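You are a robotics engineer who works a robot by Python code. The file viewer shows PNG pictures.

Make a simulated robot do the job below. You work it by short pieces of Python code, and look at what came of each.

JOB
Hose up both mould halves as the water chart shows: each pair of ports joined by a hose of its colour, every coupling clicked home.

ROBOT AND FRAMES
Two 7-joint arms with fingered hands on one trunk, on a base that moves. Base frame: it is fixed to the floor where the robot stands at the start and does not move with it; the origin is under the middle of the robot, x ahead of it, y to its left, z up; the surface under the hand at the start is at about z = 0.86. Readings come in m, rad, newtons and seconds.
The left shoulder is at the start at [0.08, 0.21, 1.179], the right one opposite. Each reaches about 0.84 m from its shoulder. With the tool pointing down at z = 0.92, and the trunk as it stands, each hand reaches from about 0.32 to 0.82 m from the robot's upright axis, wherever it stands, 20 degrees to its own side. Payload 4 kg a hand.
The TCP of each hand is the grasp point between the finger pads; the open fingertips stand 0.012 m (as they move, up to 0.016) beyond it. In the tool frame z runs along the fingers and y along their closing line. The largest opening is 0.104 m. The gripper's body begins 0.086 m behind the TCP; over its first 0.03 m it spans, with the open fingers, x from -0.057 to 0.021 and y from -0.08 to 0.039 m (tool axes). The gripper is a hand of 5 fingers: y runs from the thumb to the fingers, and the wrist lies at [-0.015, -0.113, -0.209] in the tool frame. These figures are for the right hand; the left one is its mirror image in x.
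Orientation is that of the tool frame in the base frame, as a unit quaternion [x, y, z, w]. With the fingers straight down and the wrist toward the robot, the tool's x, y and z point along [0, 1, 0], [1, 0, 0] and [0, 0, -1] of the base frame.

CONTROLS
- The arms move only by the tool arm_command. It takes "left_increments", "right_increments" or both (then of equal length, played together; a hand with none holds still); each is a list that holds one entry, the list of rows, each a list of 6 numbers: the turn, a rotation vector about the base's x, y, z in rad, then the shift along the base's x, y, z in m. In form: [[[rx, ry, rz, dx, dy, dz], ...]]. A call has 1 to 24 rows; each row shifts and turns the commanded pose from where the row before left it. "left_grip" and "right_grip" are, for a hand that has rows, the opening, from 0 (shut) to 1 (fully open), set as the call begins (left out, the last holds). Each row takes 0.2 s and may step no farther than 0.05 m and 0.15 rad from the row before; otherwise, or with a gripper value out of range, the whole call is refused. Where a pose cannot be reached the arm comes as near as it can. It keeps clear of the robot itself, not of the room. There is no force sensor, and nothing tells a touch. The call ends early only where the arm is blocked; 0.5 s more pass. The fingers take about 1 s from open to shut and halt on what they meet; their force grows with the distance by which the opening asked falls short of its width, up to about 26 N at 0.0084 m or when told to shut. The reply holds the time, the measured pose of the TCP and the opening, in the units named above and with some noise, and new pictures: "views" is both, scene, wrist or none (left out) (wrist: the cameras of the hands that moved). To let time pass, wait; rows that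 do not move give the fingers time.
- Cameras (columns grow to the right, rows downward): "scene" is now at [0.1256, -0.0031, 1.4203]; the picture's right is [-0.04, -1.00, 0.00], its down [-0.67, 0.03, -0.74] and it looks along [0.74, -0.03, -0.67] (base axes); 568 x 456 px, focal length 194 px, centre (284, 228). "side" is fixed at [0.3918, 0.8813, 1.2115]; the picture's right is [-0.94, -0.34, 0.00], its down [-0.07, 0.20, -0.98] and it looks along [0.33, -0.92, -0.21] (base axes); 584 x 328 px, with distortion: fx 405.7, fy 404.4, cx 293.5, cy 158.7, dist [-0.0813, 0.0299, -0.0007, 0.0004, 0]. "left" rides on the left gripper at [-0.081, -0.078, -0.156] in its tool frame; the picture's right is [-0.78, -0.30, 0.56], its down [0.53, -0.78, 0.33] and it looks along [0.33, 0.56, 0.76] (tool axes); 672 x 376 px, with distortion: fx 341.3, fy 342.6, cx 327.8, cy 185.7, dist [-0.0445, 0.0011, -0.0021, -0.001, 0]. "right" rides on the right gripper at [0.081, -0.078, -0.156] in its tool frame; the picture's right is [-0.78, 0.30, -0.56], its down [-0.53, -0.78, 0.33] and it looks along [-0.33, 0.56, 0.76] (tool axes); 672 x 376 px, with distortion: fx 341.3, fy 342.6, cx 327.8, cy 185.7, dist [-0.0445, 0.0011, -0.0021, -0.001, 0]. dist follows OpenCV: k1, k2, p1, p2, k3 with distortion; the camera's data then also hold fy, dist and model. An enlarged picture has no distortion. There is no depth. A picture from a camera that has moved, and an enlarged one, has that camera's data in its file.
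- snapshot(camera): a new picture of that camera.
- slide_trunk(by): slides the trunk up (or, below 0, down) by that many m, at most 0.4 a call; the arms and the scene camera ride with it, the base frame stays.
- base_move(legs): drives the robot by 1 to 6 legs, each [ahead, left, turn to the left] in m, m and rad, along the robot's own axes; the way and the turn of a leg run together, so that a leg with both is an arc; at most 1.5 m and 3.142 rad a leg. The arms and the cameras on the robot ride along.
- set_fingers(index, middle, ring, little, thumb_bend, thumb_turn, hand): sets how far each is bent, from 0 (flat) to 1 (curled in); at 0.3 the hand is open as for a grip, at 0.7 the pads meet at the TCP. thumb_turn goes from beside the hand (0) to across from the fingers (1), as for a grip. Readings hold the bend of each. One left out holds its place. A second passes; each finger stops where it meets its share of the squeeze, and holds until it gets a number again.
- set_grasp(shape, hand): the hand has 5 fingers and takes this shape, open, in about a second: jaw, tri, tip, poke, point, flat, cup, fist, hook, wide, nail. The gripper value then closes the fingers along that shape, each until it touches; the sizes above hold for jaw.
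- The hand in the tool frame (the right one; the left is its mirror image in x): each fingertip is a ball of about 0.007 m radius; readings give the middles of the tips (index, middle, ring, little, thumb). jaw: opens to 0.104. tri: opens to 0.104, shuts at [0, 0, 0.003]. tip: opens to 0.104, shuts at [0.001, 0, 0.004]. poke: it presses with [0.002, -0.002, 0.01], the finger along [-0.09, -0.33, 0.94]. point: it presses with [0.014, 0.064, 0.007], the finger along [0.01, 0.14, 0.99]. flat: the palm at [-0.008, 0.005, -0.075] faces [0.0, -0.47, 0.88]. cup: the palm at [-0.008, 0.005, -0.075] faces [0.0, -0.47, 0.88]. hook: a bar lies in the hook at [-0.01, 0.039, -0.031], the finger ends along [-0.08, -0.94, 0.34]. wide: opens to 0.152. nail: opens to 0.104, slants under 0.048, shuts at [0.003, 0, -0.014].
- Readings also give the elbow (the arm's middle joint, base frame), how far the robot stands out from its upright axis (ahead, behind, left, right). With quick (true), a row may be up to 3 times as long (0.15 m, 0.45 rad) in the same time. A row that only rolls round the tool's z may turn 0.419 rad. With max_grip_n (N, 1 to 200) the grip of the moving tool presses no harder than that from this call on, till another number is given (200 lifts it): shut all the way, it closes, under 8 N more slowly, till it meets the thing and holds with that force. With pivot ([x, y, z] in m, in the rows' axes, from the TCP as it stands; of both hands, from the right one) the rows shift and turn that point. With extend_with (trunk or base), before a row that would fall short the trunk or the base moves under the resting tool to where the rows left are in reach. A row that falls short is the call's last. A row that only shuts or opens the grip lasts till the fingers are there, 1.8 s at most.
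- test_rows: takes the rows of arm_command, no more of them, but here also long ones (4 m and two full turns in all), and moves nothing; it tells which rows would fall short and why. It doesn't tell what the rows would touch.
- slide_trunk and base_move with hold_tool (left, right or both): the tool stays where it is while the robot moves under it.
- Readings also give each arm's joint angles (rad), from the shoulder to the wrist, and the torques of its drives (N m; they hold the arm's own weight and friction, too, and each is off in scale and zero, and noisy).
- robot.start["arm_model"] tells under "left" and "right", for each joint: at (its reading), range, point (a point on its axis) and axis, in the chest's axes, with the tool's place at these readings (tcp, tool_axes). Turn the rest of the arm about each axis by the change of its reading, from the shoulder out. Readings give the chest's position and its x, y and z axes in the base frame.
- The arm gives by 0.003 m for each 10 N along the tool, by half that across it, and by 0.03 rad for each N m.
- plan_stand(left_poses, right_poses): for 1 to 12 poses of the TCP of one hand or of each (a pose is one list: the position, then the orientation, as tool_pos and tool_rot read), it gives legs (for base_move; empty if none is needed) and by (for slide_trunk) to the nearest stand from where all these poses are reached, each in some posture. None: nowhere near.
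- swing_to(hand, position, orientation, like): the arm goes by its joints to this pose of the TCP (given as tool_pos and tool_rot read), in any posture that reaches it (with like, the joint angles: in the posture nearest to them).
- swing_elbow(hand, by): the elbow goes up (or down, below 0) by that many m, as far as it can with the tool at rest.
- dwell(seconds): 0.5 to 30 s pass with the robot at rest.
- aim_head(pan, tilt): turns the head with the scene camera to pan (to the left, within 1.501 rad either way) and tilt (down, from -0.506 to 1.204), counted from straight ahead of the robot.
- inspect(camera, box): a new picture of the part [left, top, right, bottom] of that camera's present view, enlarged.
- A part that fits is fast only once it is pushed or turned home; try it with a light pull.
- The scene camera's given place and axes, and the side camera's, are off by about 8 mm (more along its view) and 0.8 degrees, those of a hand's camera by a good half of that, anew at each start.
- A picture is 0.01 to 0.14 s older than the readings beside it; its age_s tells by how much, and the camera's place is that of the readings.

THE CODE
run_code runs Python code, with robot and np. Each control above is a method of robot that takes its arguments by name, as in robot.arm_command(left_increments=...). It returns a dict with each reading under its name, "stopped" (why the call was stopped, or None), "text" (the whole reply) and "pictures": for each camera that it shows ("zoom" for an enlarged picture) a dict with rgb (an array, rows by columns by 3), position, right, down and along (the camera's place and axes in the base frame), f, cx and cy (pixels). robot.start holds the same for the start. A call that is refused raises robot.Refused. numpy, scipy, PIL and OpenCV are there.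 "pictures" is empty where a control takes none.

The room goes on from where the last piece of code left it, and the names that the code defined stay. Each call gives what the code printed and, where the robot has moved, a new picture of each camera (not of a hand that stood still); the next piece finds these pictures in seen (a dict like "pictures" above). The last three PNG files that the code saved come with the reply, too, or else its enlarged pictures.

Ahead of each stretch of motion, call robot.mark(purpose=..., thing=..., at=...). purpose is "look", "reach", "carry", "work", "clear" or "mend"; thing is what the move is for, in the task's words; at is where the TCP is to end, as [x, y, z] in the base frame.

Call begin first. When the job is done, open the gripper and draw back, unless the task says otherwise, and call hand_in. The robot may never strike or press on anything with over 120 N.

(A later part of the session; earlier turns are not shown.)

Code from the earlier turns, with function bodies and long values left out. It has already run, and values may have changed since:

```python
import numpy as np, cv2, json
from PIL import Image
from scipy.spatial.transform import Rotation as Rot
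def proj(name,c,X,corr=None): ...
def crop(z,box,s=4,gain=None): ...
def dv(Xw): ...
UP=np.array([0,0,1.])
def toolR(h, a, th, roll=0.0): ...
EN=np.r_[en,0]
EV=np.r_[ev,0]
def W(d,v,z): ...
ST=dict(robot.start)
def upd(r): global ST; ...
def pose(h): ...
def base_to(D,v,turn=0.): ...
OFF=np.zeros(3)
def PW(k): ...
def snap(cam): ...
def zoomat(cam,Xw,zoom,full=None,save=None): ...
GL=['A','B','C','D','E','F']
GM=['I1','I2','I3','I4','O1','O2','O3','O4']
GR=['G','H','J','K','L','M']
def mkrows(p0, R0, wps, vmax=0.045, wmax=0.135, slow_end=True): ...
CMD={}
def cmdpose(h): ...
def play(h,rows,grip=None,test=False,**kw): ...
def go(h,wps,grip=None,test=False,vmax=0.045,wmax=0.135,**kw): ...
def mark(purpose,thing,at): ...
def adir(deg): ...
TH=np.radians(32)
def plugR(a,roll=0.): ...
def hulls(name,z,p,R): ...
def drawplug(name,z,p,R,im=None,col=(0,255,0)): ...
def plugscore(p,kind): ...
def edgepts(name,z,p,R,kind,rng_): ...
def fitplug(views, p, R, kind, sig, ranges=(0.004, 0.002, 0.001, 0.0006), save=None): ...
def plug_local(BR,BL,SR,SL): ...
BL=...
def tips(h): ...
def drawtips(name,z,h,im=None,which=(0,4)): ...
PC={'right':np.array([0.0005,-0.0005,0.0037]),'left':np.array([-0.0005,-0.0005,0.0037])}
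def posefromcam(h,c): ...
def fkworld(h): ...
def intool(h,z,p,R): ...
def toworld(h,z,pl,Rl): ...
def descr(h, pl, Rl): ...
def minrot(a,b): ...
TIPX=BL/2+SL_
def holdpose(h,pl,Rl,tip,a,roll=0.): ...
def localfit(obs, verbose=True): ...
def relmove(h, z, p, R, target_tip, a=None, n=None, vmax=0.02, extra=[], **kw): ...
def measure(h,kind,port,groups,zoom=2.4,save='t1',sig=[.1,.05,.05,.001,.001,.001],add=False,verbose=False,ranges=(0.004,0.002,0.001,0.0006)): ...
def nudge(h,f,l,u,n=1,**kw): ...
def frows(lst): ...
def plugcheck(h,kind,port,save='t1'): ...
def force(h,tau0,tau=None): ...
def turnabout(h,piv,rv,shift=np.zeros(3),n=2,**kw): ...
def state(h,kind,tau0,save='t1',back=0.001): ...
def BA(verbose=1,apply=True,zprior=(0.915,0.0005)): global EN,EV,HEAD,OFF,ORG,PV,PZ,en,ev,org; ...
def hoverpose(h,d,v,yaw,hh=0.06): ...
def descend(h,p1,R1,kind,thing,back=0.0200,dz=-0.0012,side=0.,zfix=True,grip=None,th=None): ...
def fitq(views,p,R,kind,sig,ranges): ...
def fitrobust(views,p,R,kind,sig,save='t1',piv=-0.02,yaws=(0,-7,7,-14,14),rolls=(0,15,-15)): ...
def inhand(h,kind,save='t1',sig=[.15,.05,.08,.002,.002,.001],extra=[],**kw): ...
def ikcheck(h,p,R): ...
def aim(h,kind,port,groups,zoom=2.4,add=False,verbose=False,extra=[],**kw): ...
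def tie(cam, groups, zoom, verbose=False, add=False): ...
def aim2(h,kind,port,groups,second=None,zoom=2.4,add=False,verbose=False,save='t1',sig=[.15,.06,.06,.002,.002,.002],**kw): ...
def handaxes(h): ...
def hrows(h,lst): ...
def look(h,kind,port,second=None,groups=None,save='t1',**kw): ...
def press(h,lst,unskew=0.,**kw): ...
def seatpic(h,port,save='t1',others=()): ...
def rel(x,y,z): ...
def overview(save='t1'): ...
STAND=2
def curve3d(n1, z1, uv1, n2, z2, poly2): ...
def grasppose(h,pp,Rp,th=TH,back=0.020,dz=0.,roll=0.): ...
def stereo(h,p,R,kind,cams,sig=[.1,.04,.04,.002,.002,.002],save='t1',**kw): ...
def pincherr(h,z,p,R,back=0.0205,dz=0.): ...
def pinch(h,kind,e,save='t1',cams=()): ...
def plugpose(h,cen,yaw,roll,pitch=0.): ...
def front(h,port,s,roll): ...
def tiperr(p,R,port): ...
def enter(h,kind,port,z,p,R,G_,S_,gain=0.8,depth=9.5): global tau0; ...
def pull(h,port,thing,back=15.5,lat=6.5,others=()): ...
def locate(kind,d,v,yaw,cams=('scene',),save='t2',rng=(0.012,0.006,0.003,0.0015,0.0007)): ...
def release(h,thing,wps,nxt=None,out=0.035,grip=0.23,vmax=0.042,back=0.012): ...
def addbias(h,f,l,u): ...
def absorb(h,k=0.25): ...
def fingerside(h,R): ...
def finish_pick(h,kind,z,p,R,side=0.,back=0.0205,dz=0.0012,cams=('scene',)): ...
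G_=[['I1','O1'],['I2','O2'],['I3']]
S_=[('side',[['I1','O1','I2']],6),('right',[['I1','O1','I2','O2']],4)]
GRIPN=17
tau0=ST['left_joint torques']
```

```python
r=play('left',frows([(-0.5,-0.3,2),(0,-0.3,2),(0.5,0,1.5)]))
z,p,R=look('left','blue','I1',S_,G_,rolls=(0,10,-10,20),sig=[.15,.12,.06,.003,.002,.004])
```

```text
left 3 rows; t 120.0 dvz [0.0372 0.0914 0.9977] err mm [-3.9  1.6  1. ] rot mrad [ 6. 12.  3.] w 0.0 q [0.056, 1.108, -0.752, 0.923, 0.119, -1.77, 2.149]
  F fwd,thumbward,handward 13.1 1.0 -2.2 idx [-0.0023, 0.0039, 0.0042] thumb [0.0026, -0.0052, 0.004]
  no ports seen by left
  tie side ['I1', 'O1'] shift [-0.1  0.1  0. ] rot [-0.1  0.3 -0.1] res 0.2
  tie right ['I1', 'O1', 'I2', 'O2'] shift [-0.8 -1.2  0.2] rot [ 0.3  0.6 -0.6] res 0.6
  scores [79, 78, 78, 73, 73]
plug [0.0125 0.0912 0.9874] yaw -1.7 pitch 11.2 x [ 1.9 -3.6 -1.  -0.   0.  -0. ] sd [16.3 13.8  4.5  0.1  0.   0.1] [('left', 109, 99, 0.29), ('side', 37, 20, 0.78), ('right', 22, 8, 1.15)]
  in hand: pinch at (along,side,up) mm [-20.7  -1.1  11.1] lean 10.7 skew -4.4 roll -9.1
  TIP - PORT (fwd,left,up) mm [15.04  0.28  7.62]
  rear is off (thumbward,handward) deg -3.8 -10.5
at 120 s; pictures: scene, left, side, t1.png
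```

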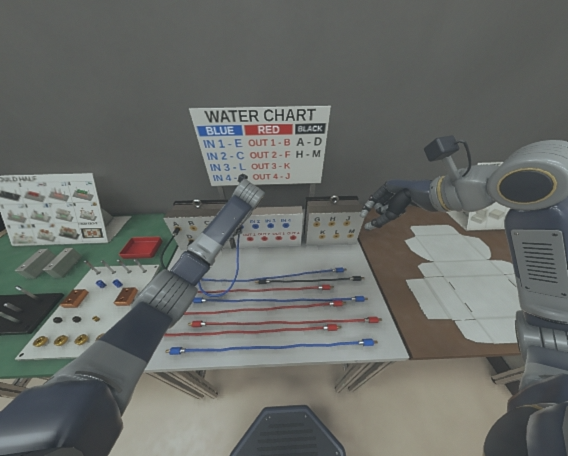

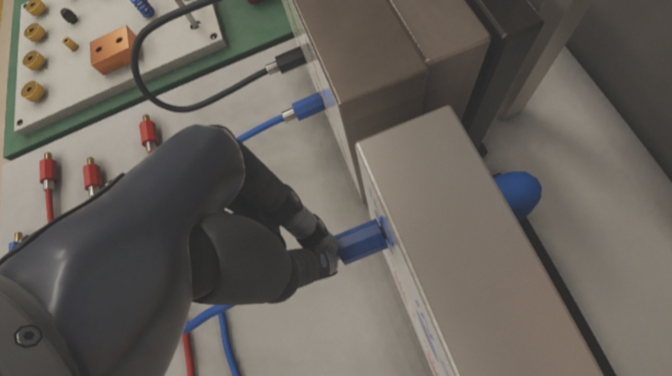

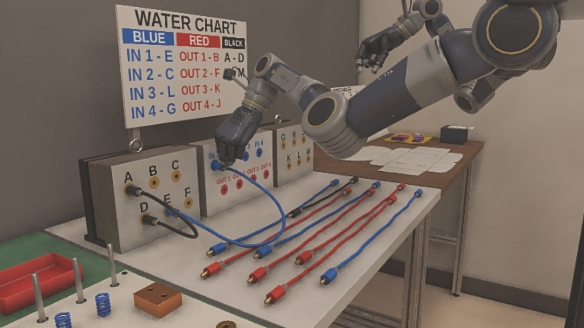

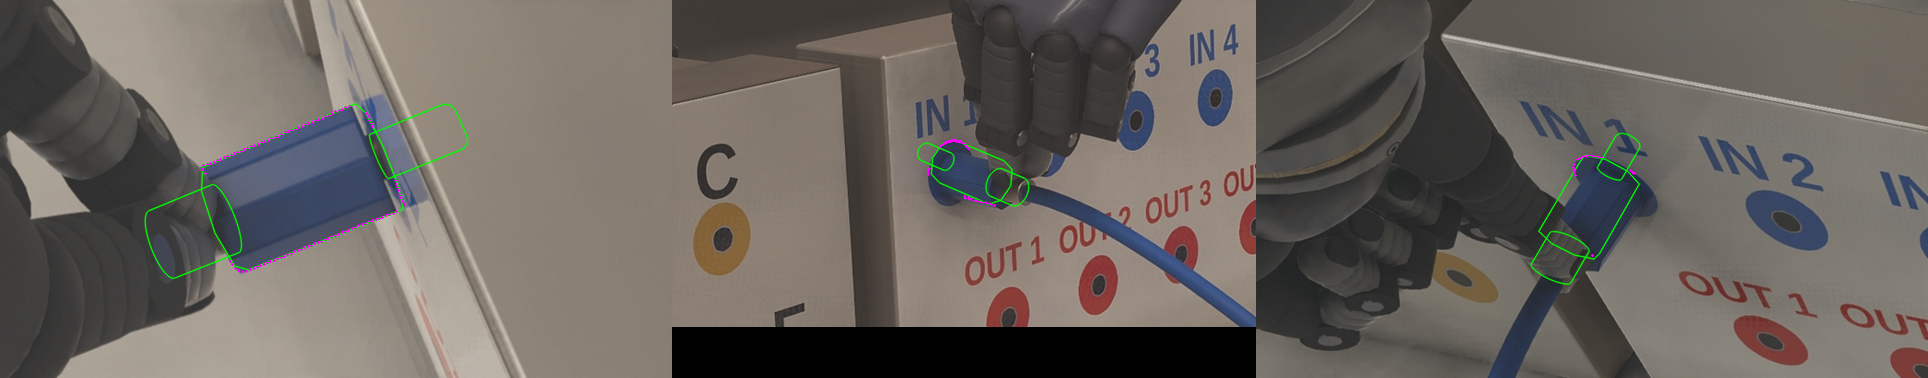

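```python
def seated(port): return PW(port)-EN*BL/2
def seatpic(h,port,save='t1',others=(),ov=True):
    ims=[]
    for c,zo in [(h,3.5)]+[(c,5 if c in('left','right') else 6) for c in others]:
        z=zoomat(c,PW(port)-EN*0.018,zo); ims.append(drawplug(c,z,seated(port),plugR(EN)) if (ov and c!=h) else z['rgb'])
    H_=max(i.shape[0] for i in ims); Image.fromarray(np.hstack([np.pad(i,((0,H_-i.shape[0]),(0,0),(0,0))) for i in ims])).save(save+'.png')
    et,eu=handaxes(h); F_=force(h,tau0)[0]@np.array([EN,EV,UP])
    print('  F fwd,thumbward,handward',round(F_@EN,1),round(F_@et,1),round(F_@eu,1),'idx',ST[h+'_fingertips'][0],'thumb',ST[h+'_fingertips'][4])
seatpic('left','I1','t2',others=['side','right'])
pc_,Rc=cmdpose('left')
pn=PW('I1')-EN*0.0345-Rc@PC['left']-UP*0.001
mark('work','light pull on the blue coupling in IN 1',pn-EN*0.006)
r=go('left',[(np.r_[pn[:2],pc_[2]],Rc),(pn,Rc)],grip=0.2,vmax=0.006)
r=play('left',[[0]*6],grip=0.0,max_grip_n=GRIPN); tau0=ST['left_joint torques']
r=press('left',[(-3,0,0),(-3,0,0)])
seatpic('left','I1',others=['side','right'])
```

```text
F fwd,thumbward,handward 13.1 1.0 -2.2 idx [-0.0023, 0.0039, 0.0042] thumb [0.0026, -0.0052, 0.004]
left 3 rows; t 121.1 dvz [0.0368 0.0924 0.9884] err mm [-0.3  1.1  1.1] rot mrad [ 3. -1. -2.] w 0.0243 q [0.068, 1.08, -0.756, 0.946, 0.105, -1.751, 2.157]
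left 1 rows; t 122.6 dvz [0.0358 0.0921 0.9877] err mm [0.7 0.8 0.4] rot mrad [3. 2. 2.] w 0.0082 q [0.068, 1.079, -0.756, 0.946, 0.106, -1.751, 2.157]
left 2 rows; t 123.5 dvz [0.039  0.0919 0.9878] err mm [3.6 0.6 0.5] rot mrad [ 3. -5. -4.] w 0.0063 q [0.077, 1.066, -0.757, 0.979, 0.099, -1.765, 2.159]
  F fwd,thumbward,handward -8.1 -0.2 -0.2 idx [-0.0025, 0.0084, 0.0035] thumb [-0.0017, -0.0104, 0.0029]
at 123 s; pictures: scene, left, side, t2.png, t1.png
```

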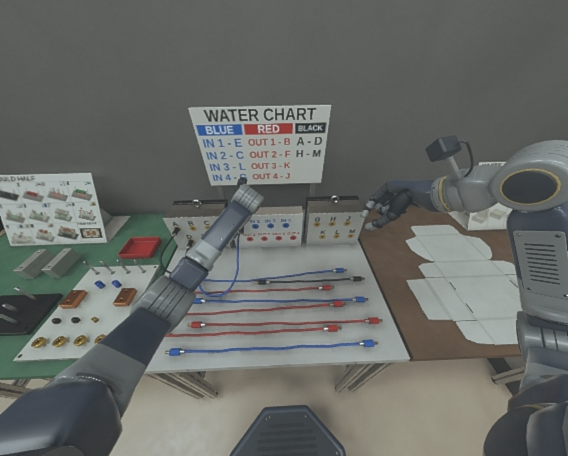

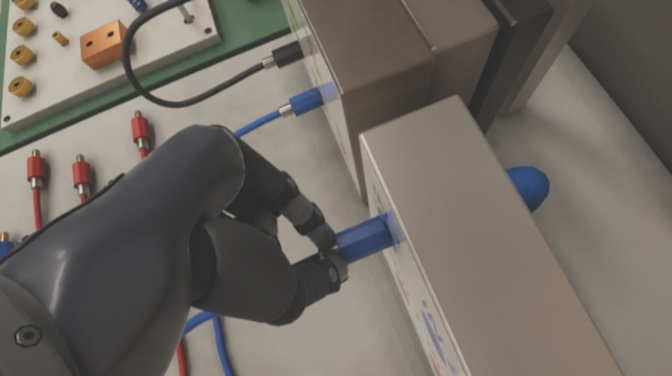

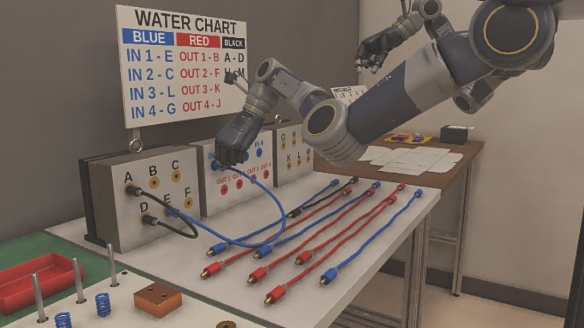

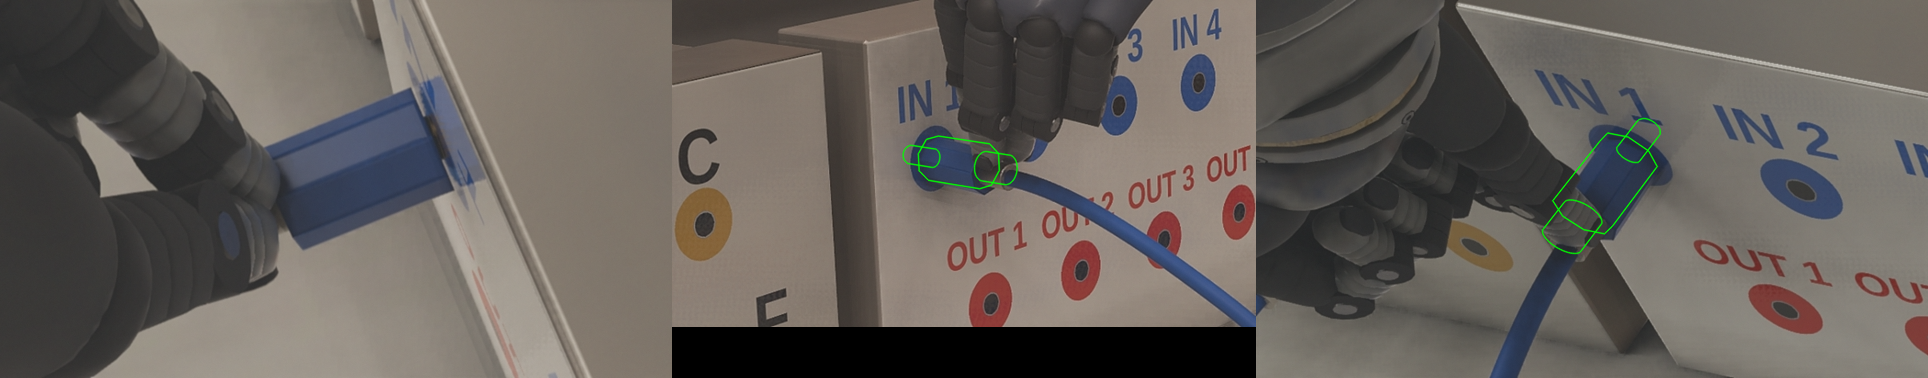

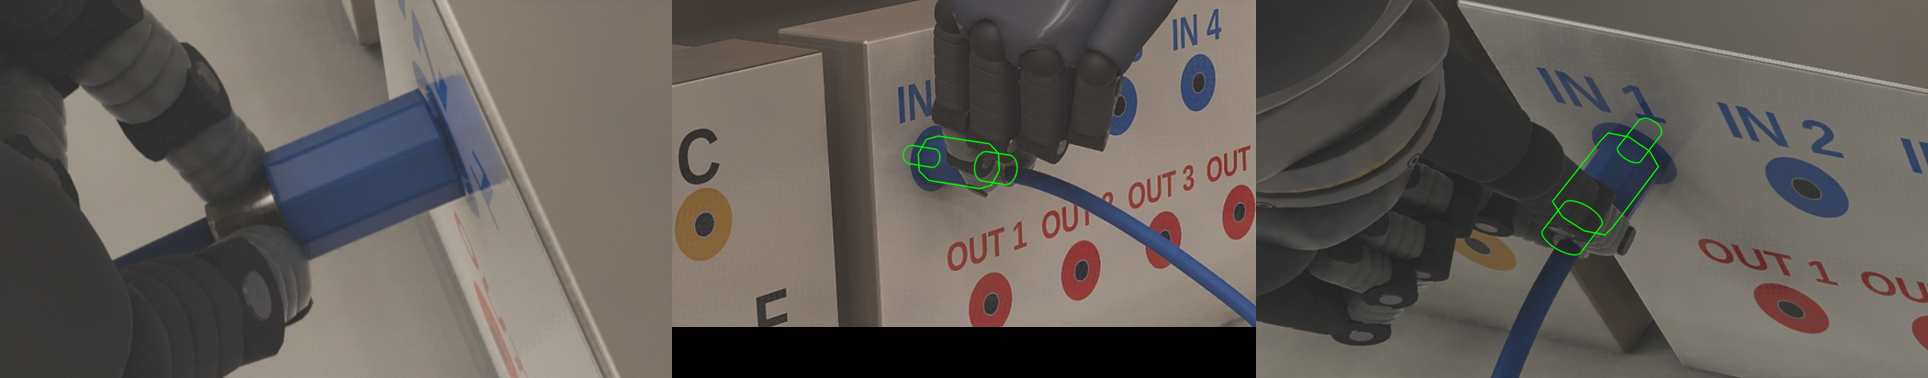

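```python
c=snap('left'); print(dv(c['position']))
ims=[]
for k in('I1','E','D','A'):
    z=zoomat('left',PW(k)-EN*0.004,6,c); u,v=proj('left',z,PW(k))[0]; u=int(np.clip(u,110,562)); v=int(np.clip(v,110,268))
    ims.append(crop(z,[u-110,v-110,u+110,v+110],2,(10,150)))
Image.fromarray(np.hstack(ims)).save('t1.png')
```

```text
[0.0214 0.0519 1.1737]
at 123 s; pictures: t1.png
```

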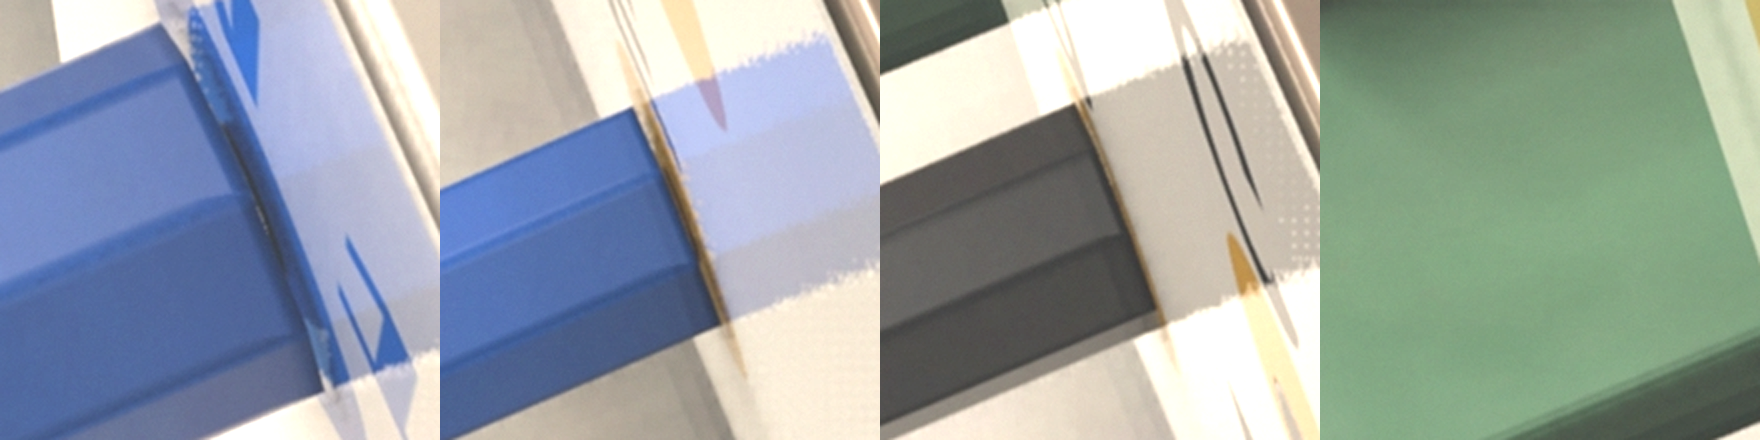

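```python
def gappic(h,ks,save='t1'):
    c=snap(h); ims=[]
    for k in ks:
        z=zoomat(h,PW(k)-EN*0.004,6,c); u,v=proj(h,z,PW(k))[0]; u=int(np.clip(u,130,542)); v=int(np.clip(v,130,248))
        ims.append(crop(z,[u-130,v-130,u+130,v+130],2,(10,150)))
    Image.fromarray(np.hstack(ims)).save(save+'.png')
mark('work','blue coupling into port IN 1',cmdpose('left')[0]+EN*0.018)
r=press('left',[(6,0,0),(5,2,0),(4,2,0),(3,1.5,0)])
print(force('left',tau0)[0]); gappic('left',['I1','E'],'t1')
r=press('left',[(-6,-3,0),(-5.5,-2.5,0)])
print(force('left',tau0)[0]); gappic('left',['I1','E'],'t2')
```

```text
left 4 rows; t 124.7 dvz [0.0352 0.0893 0.9888] err mm [-10.6   3.4   0.4] rot mrad [11. 19. 11.] w 0.0042 q [0.031, 1.115, -0.742, 0.857, 0.112, -1.735, 2.152]
[23.  -5.3 -0.2]
left 2 rows; t 125.4 dvz [0.037  0.0911 0.9882] err mm [-1.  -0.2  0.9] rot mrad [3. 2. 2.] w 0.004 q [0.059, 1.082, -0.745, 0.935, 0.098, -1.752, 2.154]
[ 3.3 -1.1 -3.3]
at 125 s; pictures: scene, side, t1.png, t2.png
```

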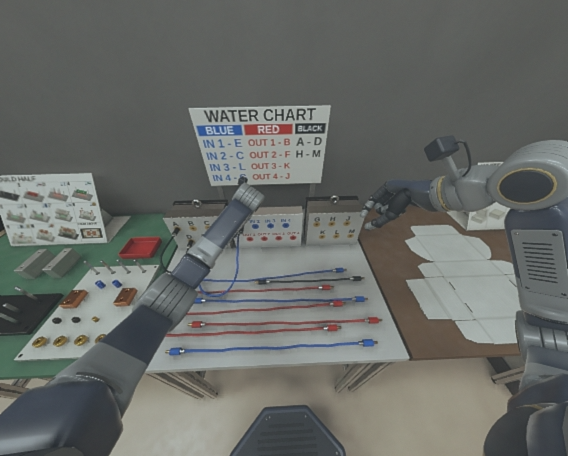

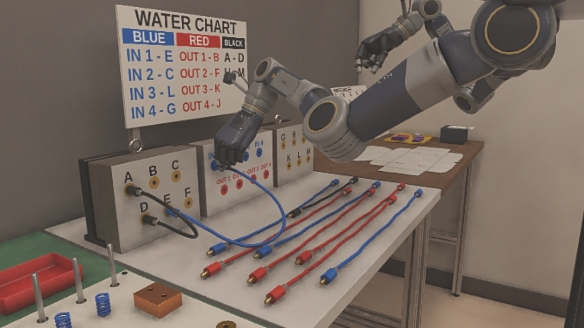

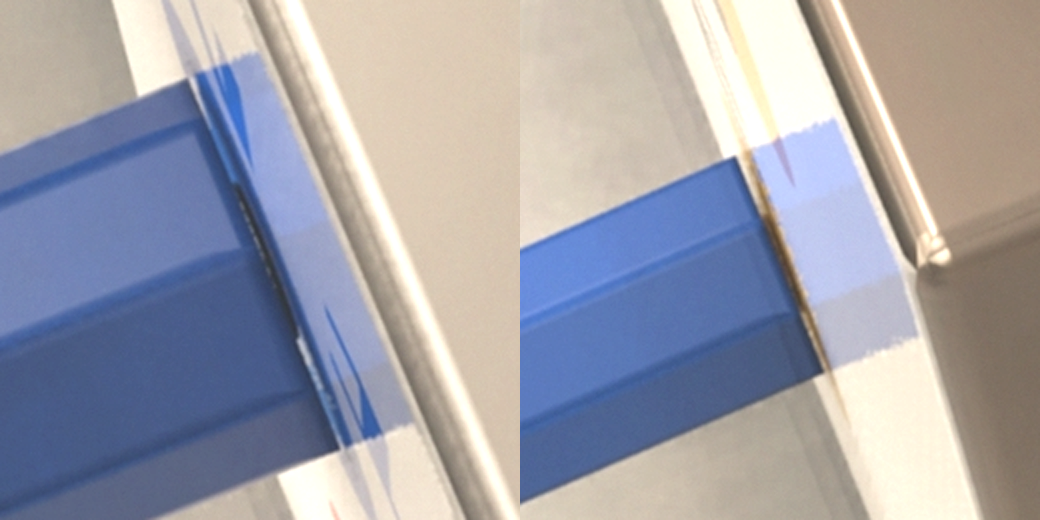

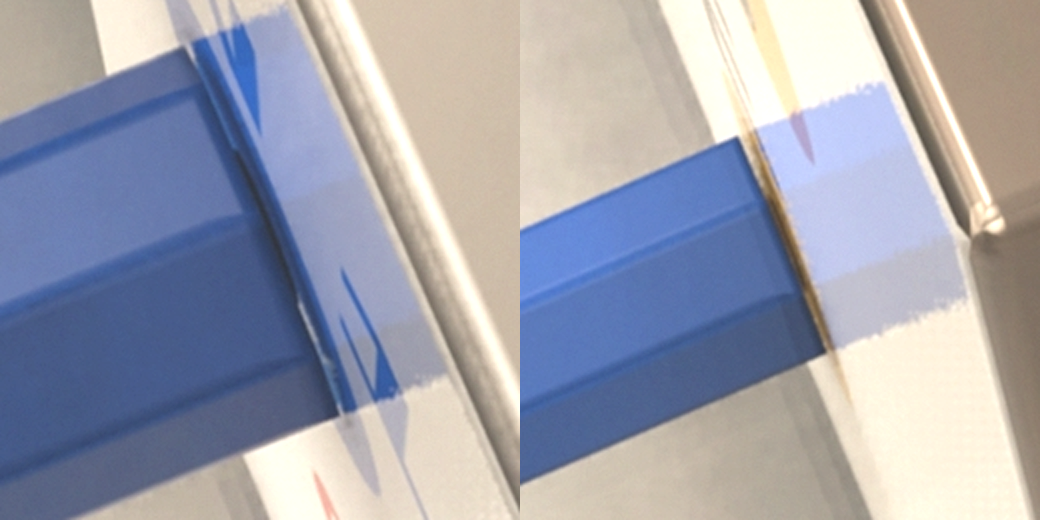

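```python
parkL=(rel(0.46,0.12,1.16),toolR('left',adir(-85),TH))
def release(h,thing,wps,nxt=None,out=0.035,grip=0.23,vmax=0.042,back=0.012,relax=3):
    et,eu=handaxes(h); p0,R0=cmdpose(h)
    mark('clear',thing,p0+eu*out if nxt else wps[-1][0])
    a=np.array(hrows(h,[(relax,0,0),(0,0,0)])); p1=p0+a[:,3:].sum(0)
    play(h,a,grip=grip)
    if nxt: mark('reach',nxt,wps[-1][0])
    r=play(h,mkrows(p1,R0,[(p1+eu*out-EN*back,R0)]+list(wps),vmax)); absorb(h); return r
r=release('left','blue coupling in port IN 1',[(W(.13,.07,1.10),toolR('left',adir(-35),TH,np.radians(5))),parkL],relax=0)
def overview(save='t1',v=.05,zo=2.8,cam2='side'):
    a=zoomat('scene',W(.17,v,.88),zo); b=zoomat(cam2,W(.15,v,.88),2.2)
    Image.fromarray(cv2.resize(np.hstack([a['rgb'],np.pad(b['rgb'],((0,456-b['rgb'].shape[0]),(0,0),(0,0)))]),None,fx=1.5,fy=1.5,interpolation=cv2.INTER_CUBIC)).save(save+'.png')
overview()
```

```text
left 2 rows; t 126.7 dvz [0.0357 0.0915 0.9876] err mm [0.4 0.2 0.3] rot mrad [ 3.  1. -2.] w 0.023 q [0.063, 1.079, -0.747, 0.941, 0.098, -1.749, 2.154]
left 13 rows; t 129.9 dvz [0.2463 0.0579 1.1622] err mm [-2.1  1.5  2.2] rot mrad [ 4. -2.  1.] w 0.0224 q [0.672, 0.942, -0.653, 2.094, 0.927, -1.787, 0.995]
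at 130 s; pictures: scene, left, side, t1.png
```

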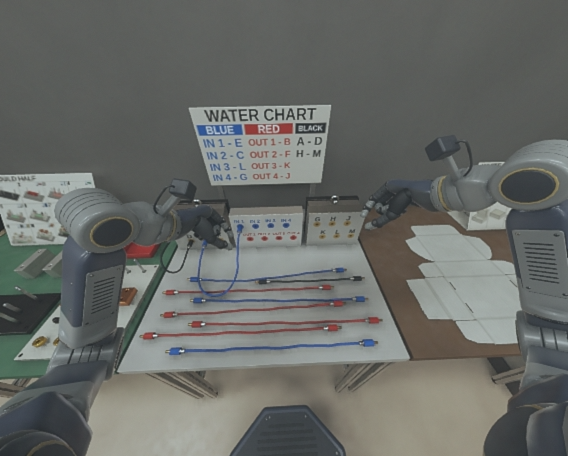

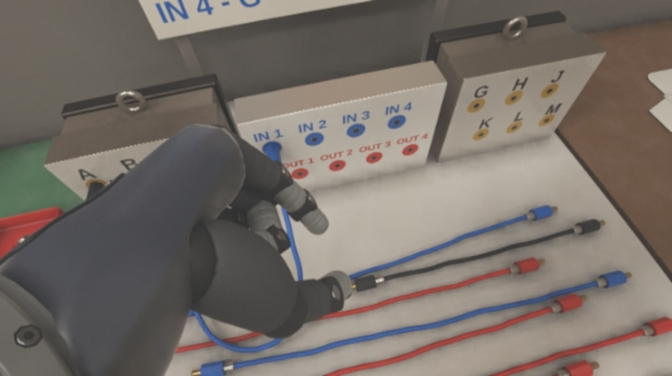

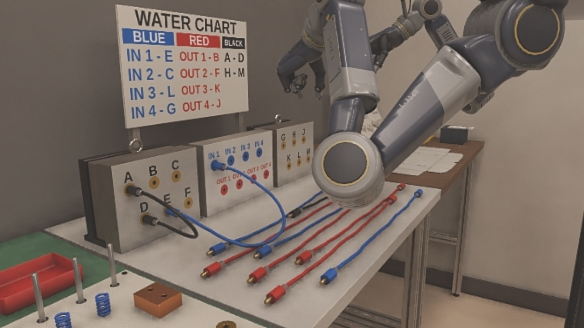

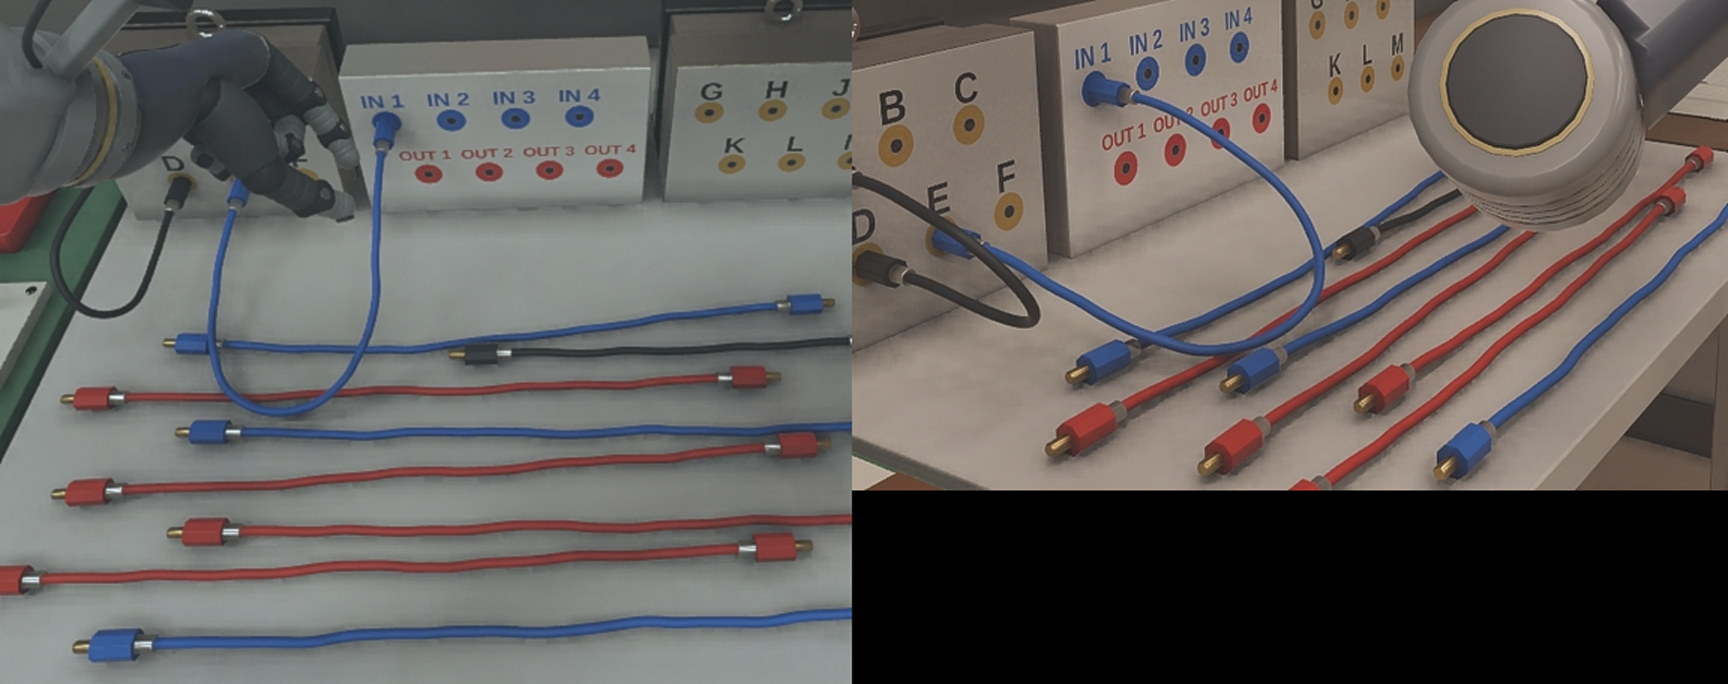

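```python
def drive(v,D=0.705,turn=0.):
    global STAND,OFF
    b0=np.array(ST['robot x, y, heading']); r=base_to(D,v,turn); b1=np.array(ST['robot x, y, heading'])
    Rz=Rot.from_rotvec([0,0,b1[2]-b0[2]]).as_matrix()
    for h in list(CMD): CMD[h]=(Rz@(CMD[h][0]-np.r_[b0[:2],0])+np.r_[b1[:2],0],Rz@CMD[h][1])
    STAND+=1; OFF=np.zeros(3)
    for h in('left','right'):
        if h in CMD: print(h,'cmd-meas',((CMD[h][0]-pose(h)[0])*1000).round(1))
CMD['right']=pose('right')
zs0=zoomat('scene',W(.16,.24,.875),6); zd0=zoomat('side',W(.16,.24,.875),5)
mark('reach','left coupling of the second blue hose',W(.158,.24,.873))
drive(0.20)
zs=zoomat('scene',W(.16,.24,.875),6); zr=zoomat('right',W(.16,.24,.875),4)
Image.fromarray(np.hstack([np.pad(i['rgb'],((0,456-i['rgb'].shape[0]),(0,0),(0,0))) for i in (zs,zd0,zr)])).save('t1.png')
```

```text
base at [0.7048 0.1971] turn -0.003
left cmd-meas [-1.9 -3.7 -0.3]
right cmd-meas [-0.4 -2.   1. ]
at 132 s; pictures: scene, right, left, side, t1.png
```

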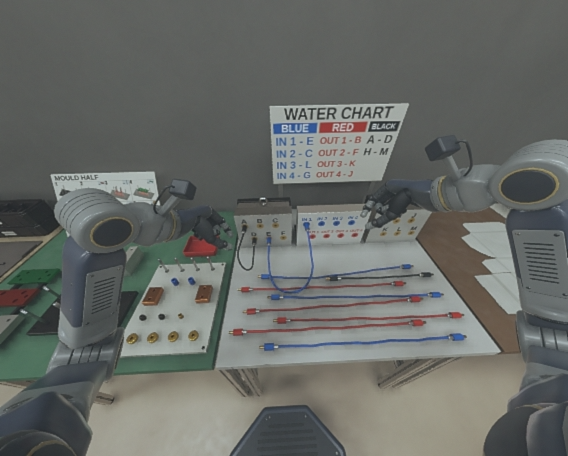

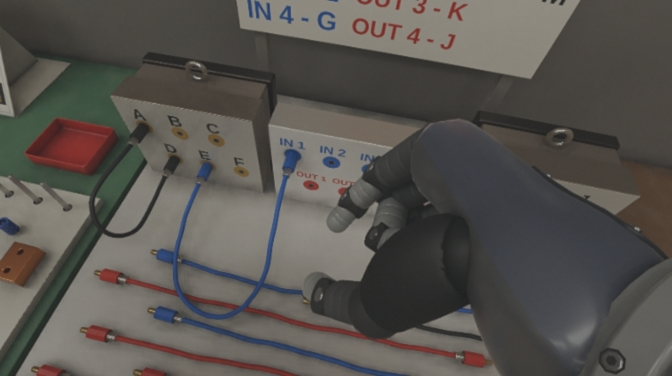

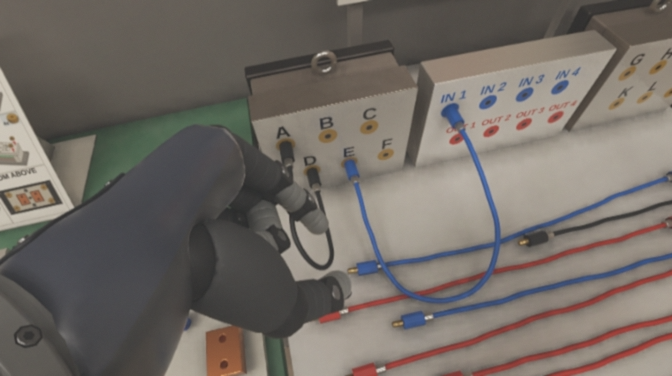

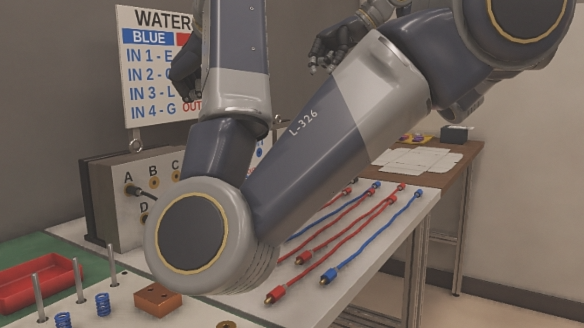

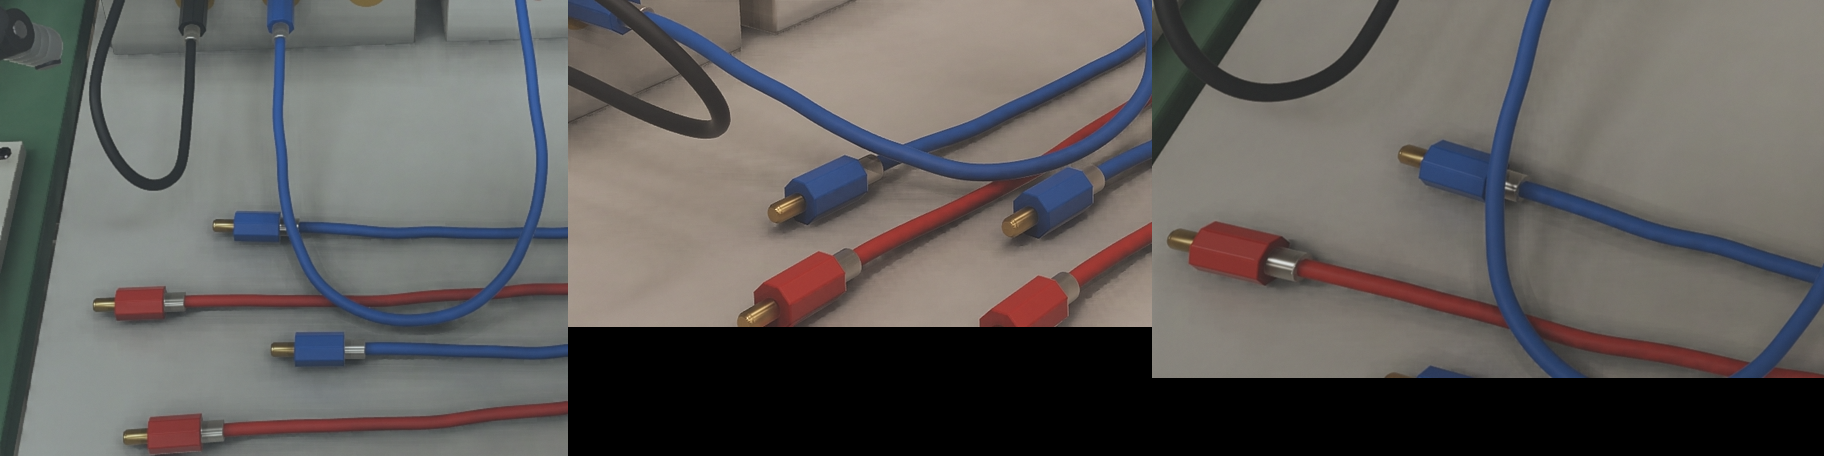

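```python
print(GL,GM,GR,PC,TH,GRIPN,TIPX)
overview(v=.17,zo=2.6,cam2='right')
```

```text
['A', 'B', 'C', 'D', 'E', 'F'] ['I1', 'I2', 'I3', 'I4', 'O1', 'O2', 'O3', 'O4'] ['G', 'H', 'J', 'K', 'L', 'M'] {'right': array([ 0.0005, -0.0005,  0.0037]), 'left': array([-0.0005, -0.0005,  0.0037])} 0.5585053606381855 17 0.02786909043305653
at 132 s; pictures: t1.png
```

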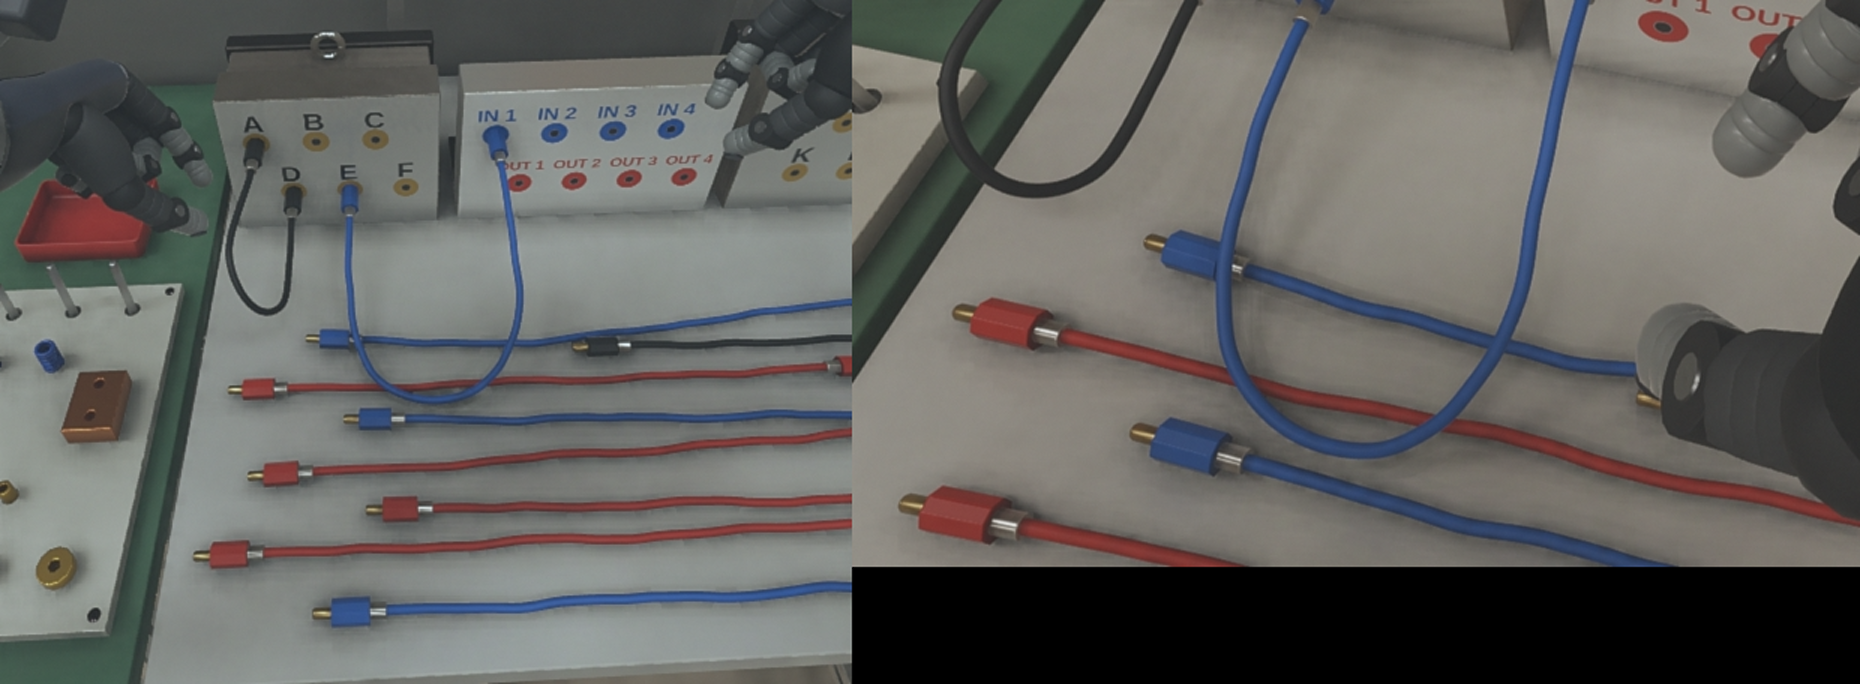

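```python
def play2(rl,rr,gl=None,gr=None,test=False,**kw):
    rl=np.array(rl,float).reshape(-1,6); rr=np.array(rr,float).reshape(-1,6); n=max(len(rl),len(rr))
    rl=np.vstack([rl,np.zeros((n-len(rl),6))]); rr=np.vstack([rr,np.zeros((n-len(rr),6))])
    if test:
        r=robot.test_rows(left_increments=[rl[:24].tolist()],right_increments=[rr[:24].tolist()]); print(n,r['text']); return r
    C={h:cmdpose(h) for h in('left','right')}
    for i in range(0,n,24):
        a=dict(left_increments=[rl[i:i+24].tolist()],right_increments=[rr[i:i+24].tolist()])
        if i==0:
            if gl is not None: a['left_grip']=float(gl)
            if gr is not None: a['right_grip']=float(gr)
        r=upd(robot.arm_command(**a,**kw))
        if r.get('stopped'): CMD.clear(); print(r['text']); return r
    for h,rows in(('left',rl),('right',rr)):
        p,R=C[h]
        for w in rows: p=p+w[3:]; R=Rot.from_rotvec(w[:3]).as_matrix()@R
        CMD[h]=(p,R); pm,Rm=pose(h)
        print(h,len(rows),'rows; t',ST['time_s'],'dvz',dv(pm),'err mm',((pm-p)@np.array([EN,EV,UP]).T*1000).round(1),'w',ST[h+'_grip_width'],'q',ST[h+'_joint angles'])
    return r
def rowsto(h,wps,vmax=0.045,wmax=0.135):
    p,R=cmdpose(h); return mkrows(p,R,wps,vmax,wmax)
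p,R=locate('blue',.158,.260,90,cams=('scene','right'),save='t1')
print(dv(pose('left')[0]),dv(pose('right')[0]))
pg,Rg=grasppose('right',p,R,back=0.0205,dz=0.0012)
print(dv(pg),ikcheck('right',pg,Rg))
print(ST['right_fingertips'],ST['right_grip_width'])
```

```text
plug [0.1553 0.2569 0.8691] yaw 85.6 pitch 0.0 x [  7.7  -0.3 -77.4  -3.1  -2.7  -0.3] sd [31.7  4.8  4.7  0.1  0.1  0.2] [('scene', 82, 76, 0.29), ('right', 108, 107, 0.19)]
[0.2434 0.32   1.1608] [ 0.2448 -0.0008  1.2094]
[0.1565 0.2341 0.8732] (array([ 0.43,  0.6 , -1.23,  1.4 ,  0.33, -0.82,  1.12]), np.float64(0.0), np.float64(1.16))
[[0.0, 0.0201, 0.0039], [-0.0094, -0.0036, -0.0469], [-0.0248, -0.0079, -0.055], [-0.0369, -0.0082, -0.0622], [-0.0003, -0.0213, 0.0027]] 0.027
at 132 s; pictures: t1.png
```

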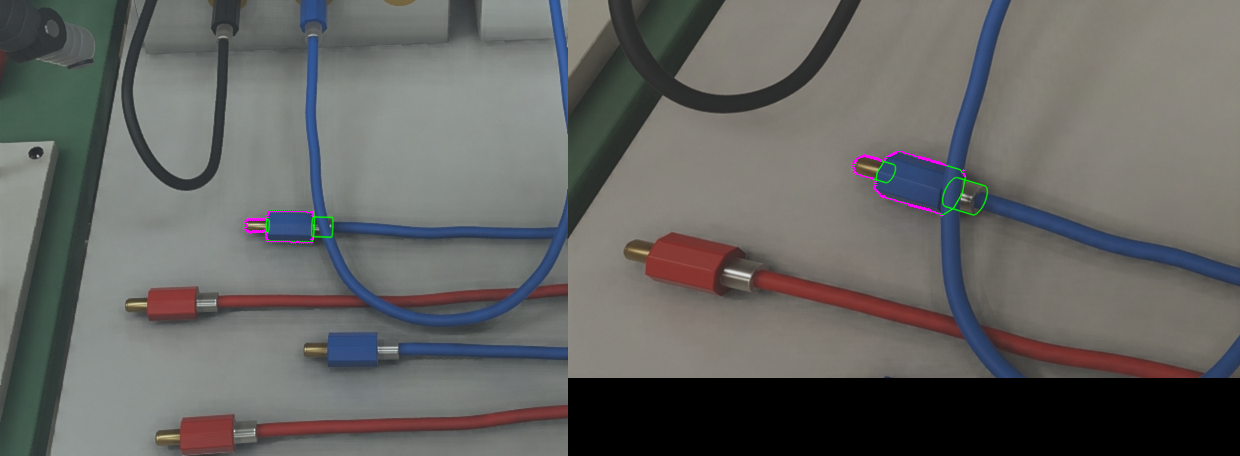

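```python
PP,RP=p,R
pg,Rg=grasppose('right',PP,RP,back=0.0205,dz=0.0012)
p1=pg+RP[:,0]*0.026+UP*0.020
pl_,Rl_=cmdpose('left')
rl=rowsto('left',[(rel(.46,.25,1.16),Rl_)],0.035)
rr=rowsto('right',[(W(.19,.17,1.06),Rg),(p1+UP*0.06,Rg),(p1,Rg)],0.042)
print(len(rl),len(rr))
r=play2(rl,rr,test=True)
mark('reach','left coupling of second blue hose',pg)
r=play2(rl,rr,gr=0.23); absorb('right')
z,p,R=stereo('right',PP,RP,'blue',['scene'],sig=[.05,.01,.04,.003,.003,.001])
print('pinch err',(np.array([EN,EV,UP])@pincherr('right',z,p,R,0.0205,0.0012)*1000).round(1))
```

```text
5 12
12 every row is in reach
left fingertips at the last pose, as now bent (base frame): [[0.754, 0.448, 1.156], [0.735, 0.486, 1.196], [0.734, 0.504, 1.194], [0.735, 0.517, 1.194], [0.714, 0.454, 1.158]]
right fingertips at the last pose, as now bent (base frame): [[0.8, 0.248, 0.889], [0.767, 0.222, 0.928], [0.759, 0.206, 0.926], [0.754, 0.193, 0.926], [0.761, 0.26, 0.89]]
left 12 rows; t 136.1 dvz [0.2438 0.4491 1.1603] err mm [0.3 3.4 0.3] w 0.0224 q [1.002, 0.925, -0.55, 1.944, 1.169, -1.787, 0.63]
right 12 rows; t 136.1 dvz [0.1527 0.2626 0.8935] err mm [1.9 2.6 0.3] w 0.0235 q [0.351, 0.707, -1.286, 1.412, 0.328, -0.867, 1.286]
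  scores [87, 89]
plug [0.1561 0.2571 0.8695] yaw 85.3 pitch -0.6 x [ 2.1  2.5 -1.1 -0.   0.   0.1] sd [45.9  8.1  4.3  0.1  0.2  0.5] [('right', 111, 107, 0.14), ('scene', 38, 33, 0.57)]
  in hand: pinch at (along,side,up) mm [ 7.3 -1.8 20.3] lean 32.5 skew 0.3 roll 0.5
pinch err [ -4.3 -27.7 -18.8]
at 136 s; pictures: scene, right, left, side, t1.png
```

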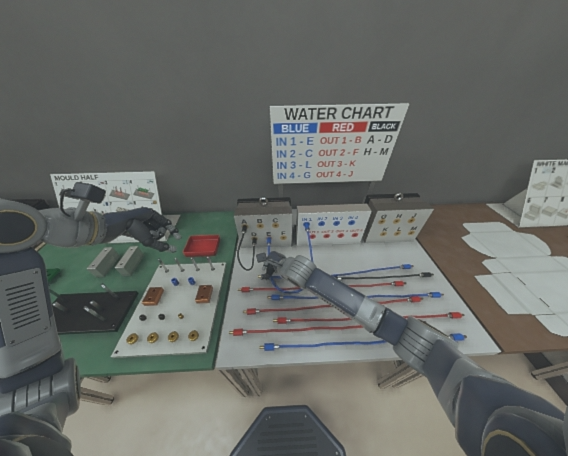

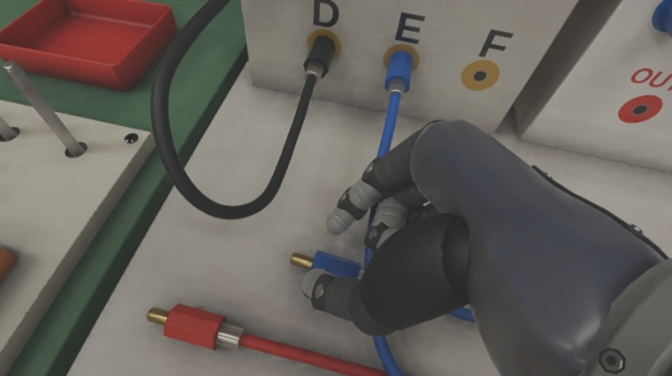

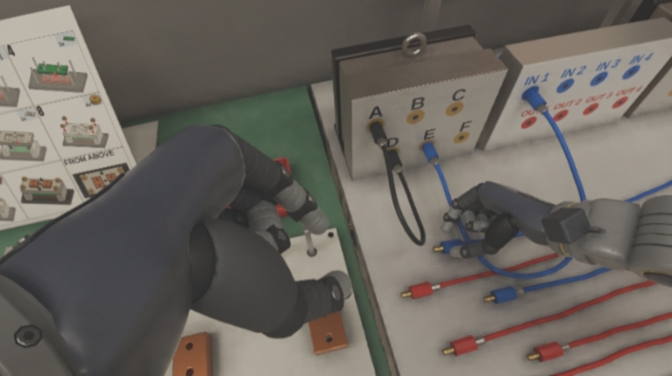

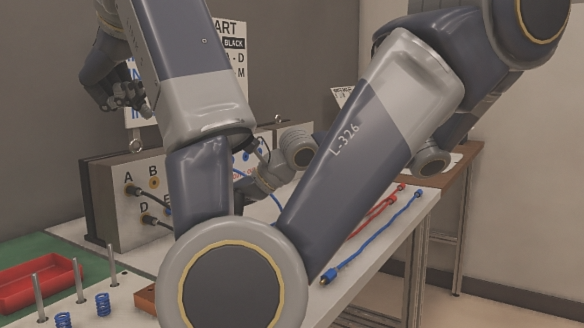

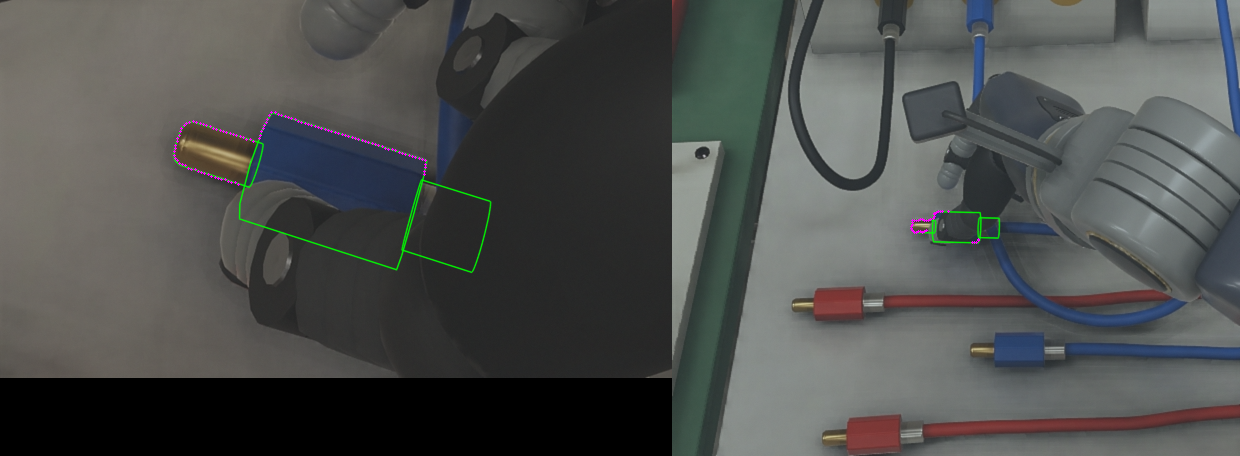

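```python
e=pincherr('right',z,p,R,0.0205,0.0012); a=R[:,0].copy(); a[2]=0; a/=np.linalg.norm(a)
ea=a*(e@a); ez=UP*e[2]; es=e-ea-ez
rows=[[0,0,0,*(es+ez*0.45)],[0,0,0,*(ez*0.40+ea*0.1)],[0,0,0,*(ea*0.35)],[0,0,0,*(ea*0.35)],[0,0,0,*(ea*0.2)]]
play('right',rows)
z,p,R=stereo('right',p,R,'blue',['left'],sig=[.05,.01,.04,.003,.003,.001])
print('pinch err',(np.array([EN,EV,UP])@pincherr('right',z,p,R,0.0205,0.0012)*1000).round(1))
```

```text
right 5 rows; t 137.7 dvz [0.1589 0.234  0.8767] err mm [-0.5  1.2 -0.6] rot mrad [ 1.  2. -1.] w 0.0242 q [0.471, 0.661, -1.346, 1.435, 0.342, -0.819, 1.218]
  scores [121, 122]
plug [0.1553 0.2573 0.8686] yaw 85.6 pitch -0.0 x [-22.1  -0.8  -0.   -0.    0.    0. ] sd [24.6  6.5  2.9  0.   0.1  0.1] [('right', 165, 145, 0.23), ('left', 172, 158, 0.37)]
  in hand: pinch at (along,side,up) mm [-19.6   0.9   5.7] lean 31.9 skew 0.0 roll -4.2
pinch err [ 1.2 -1.  -4.4]
at 138 s; pictures: scene, right, side, t1.png
```

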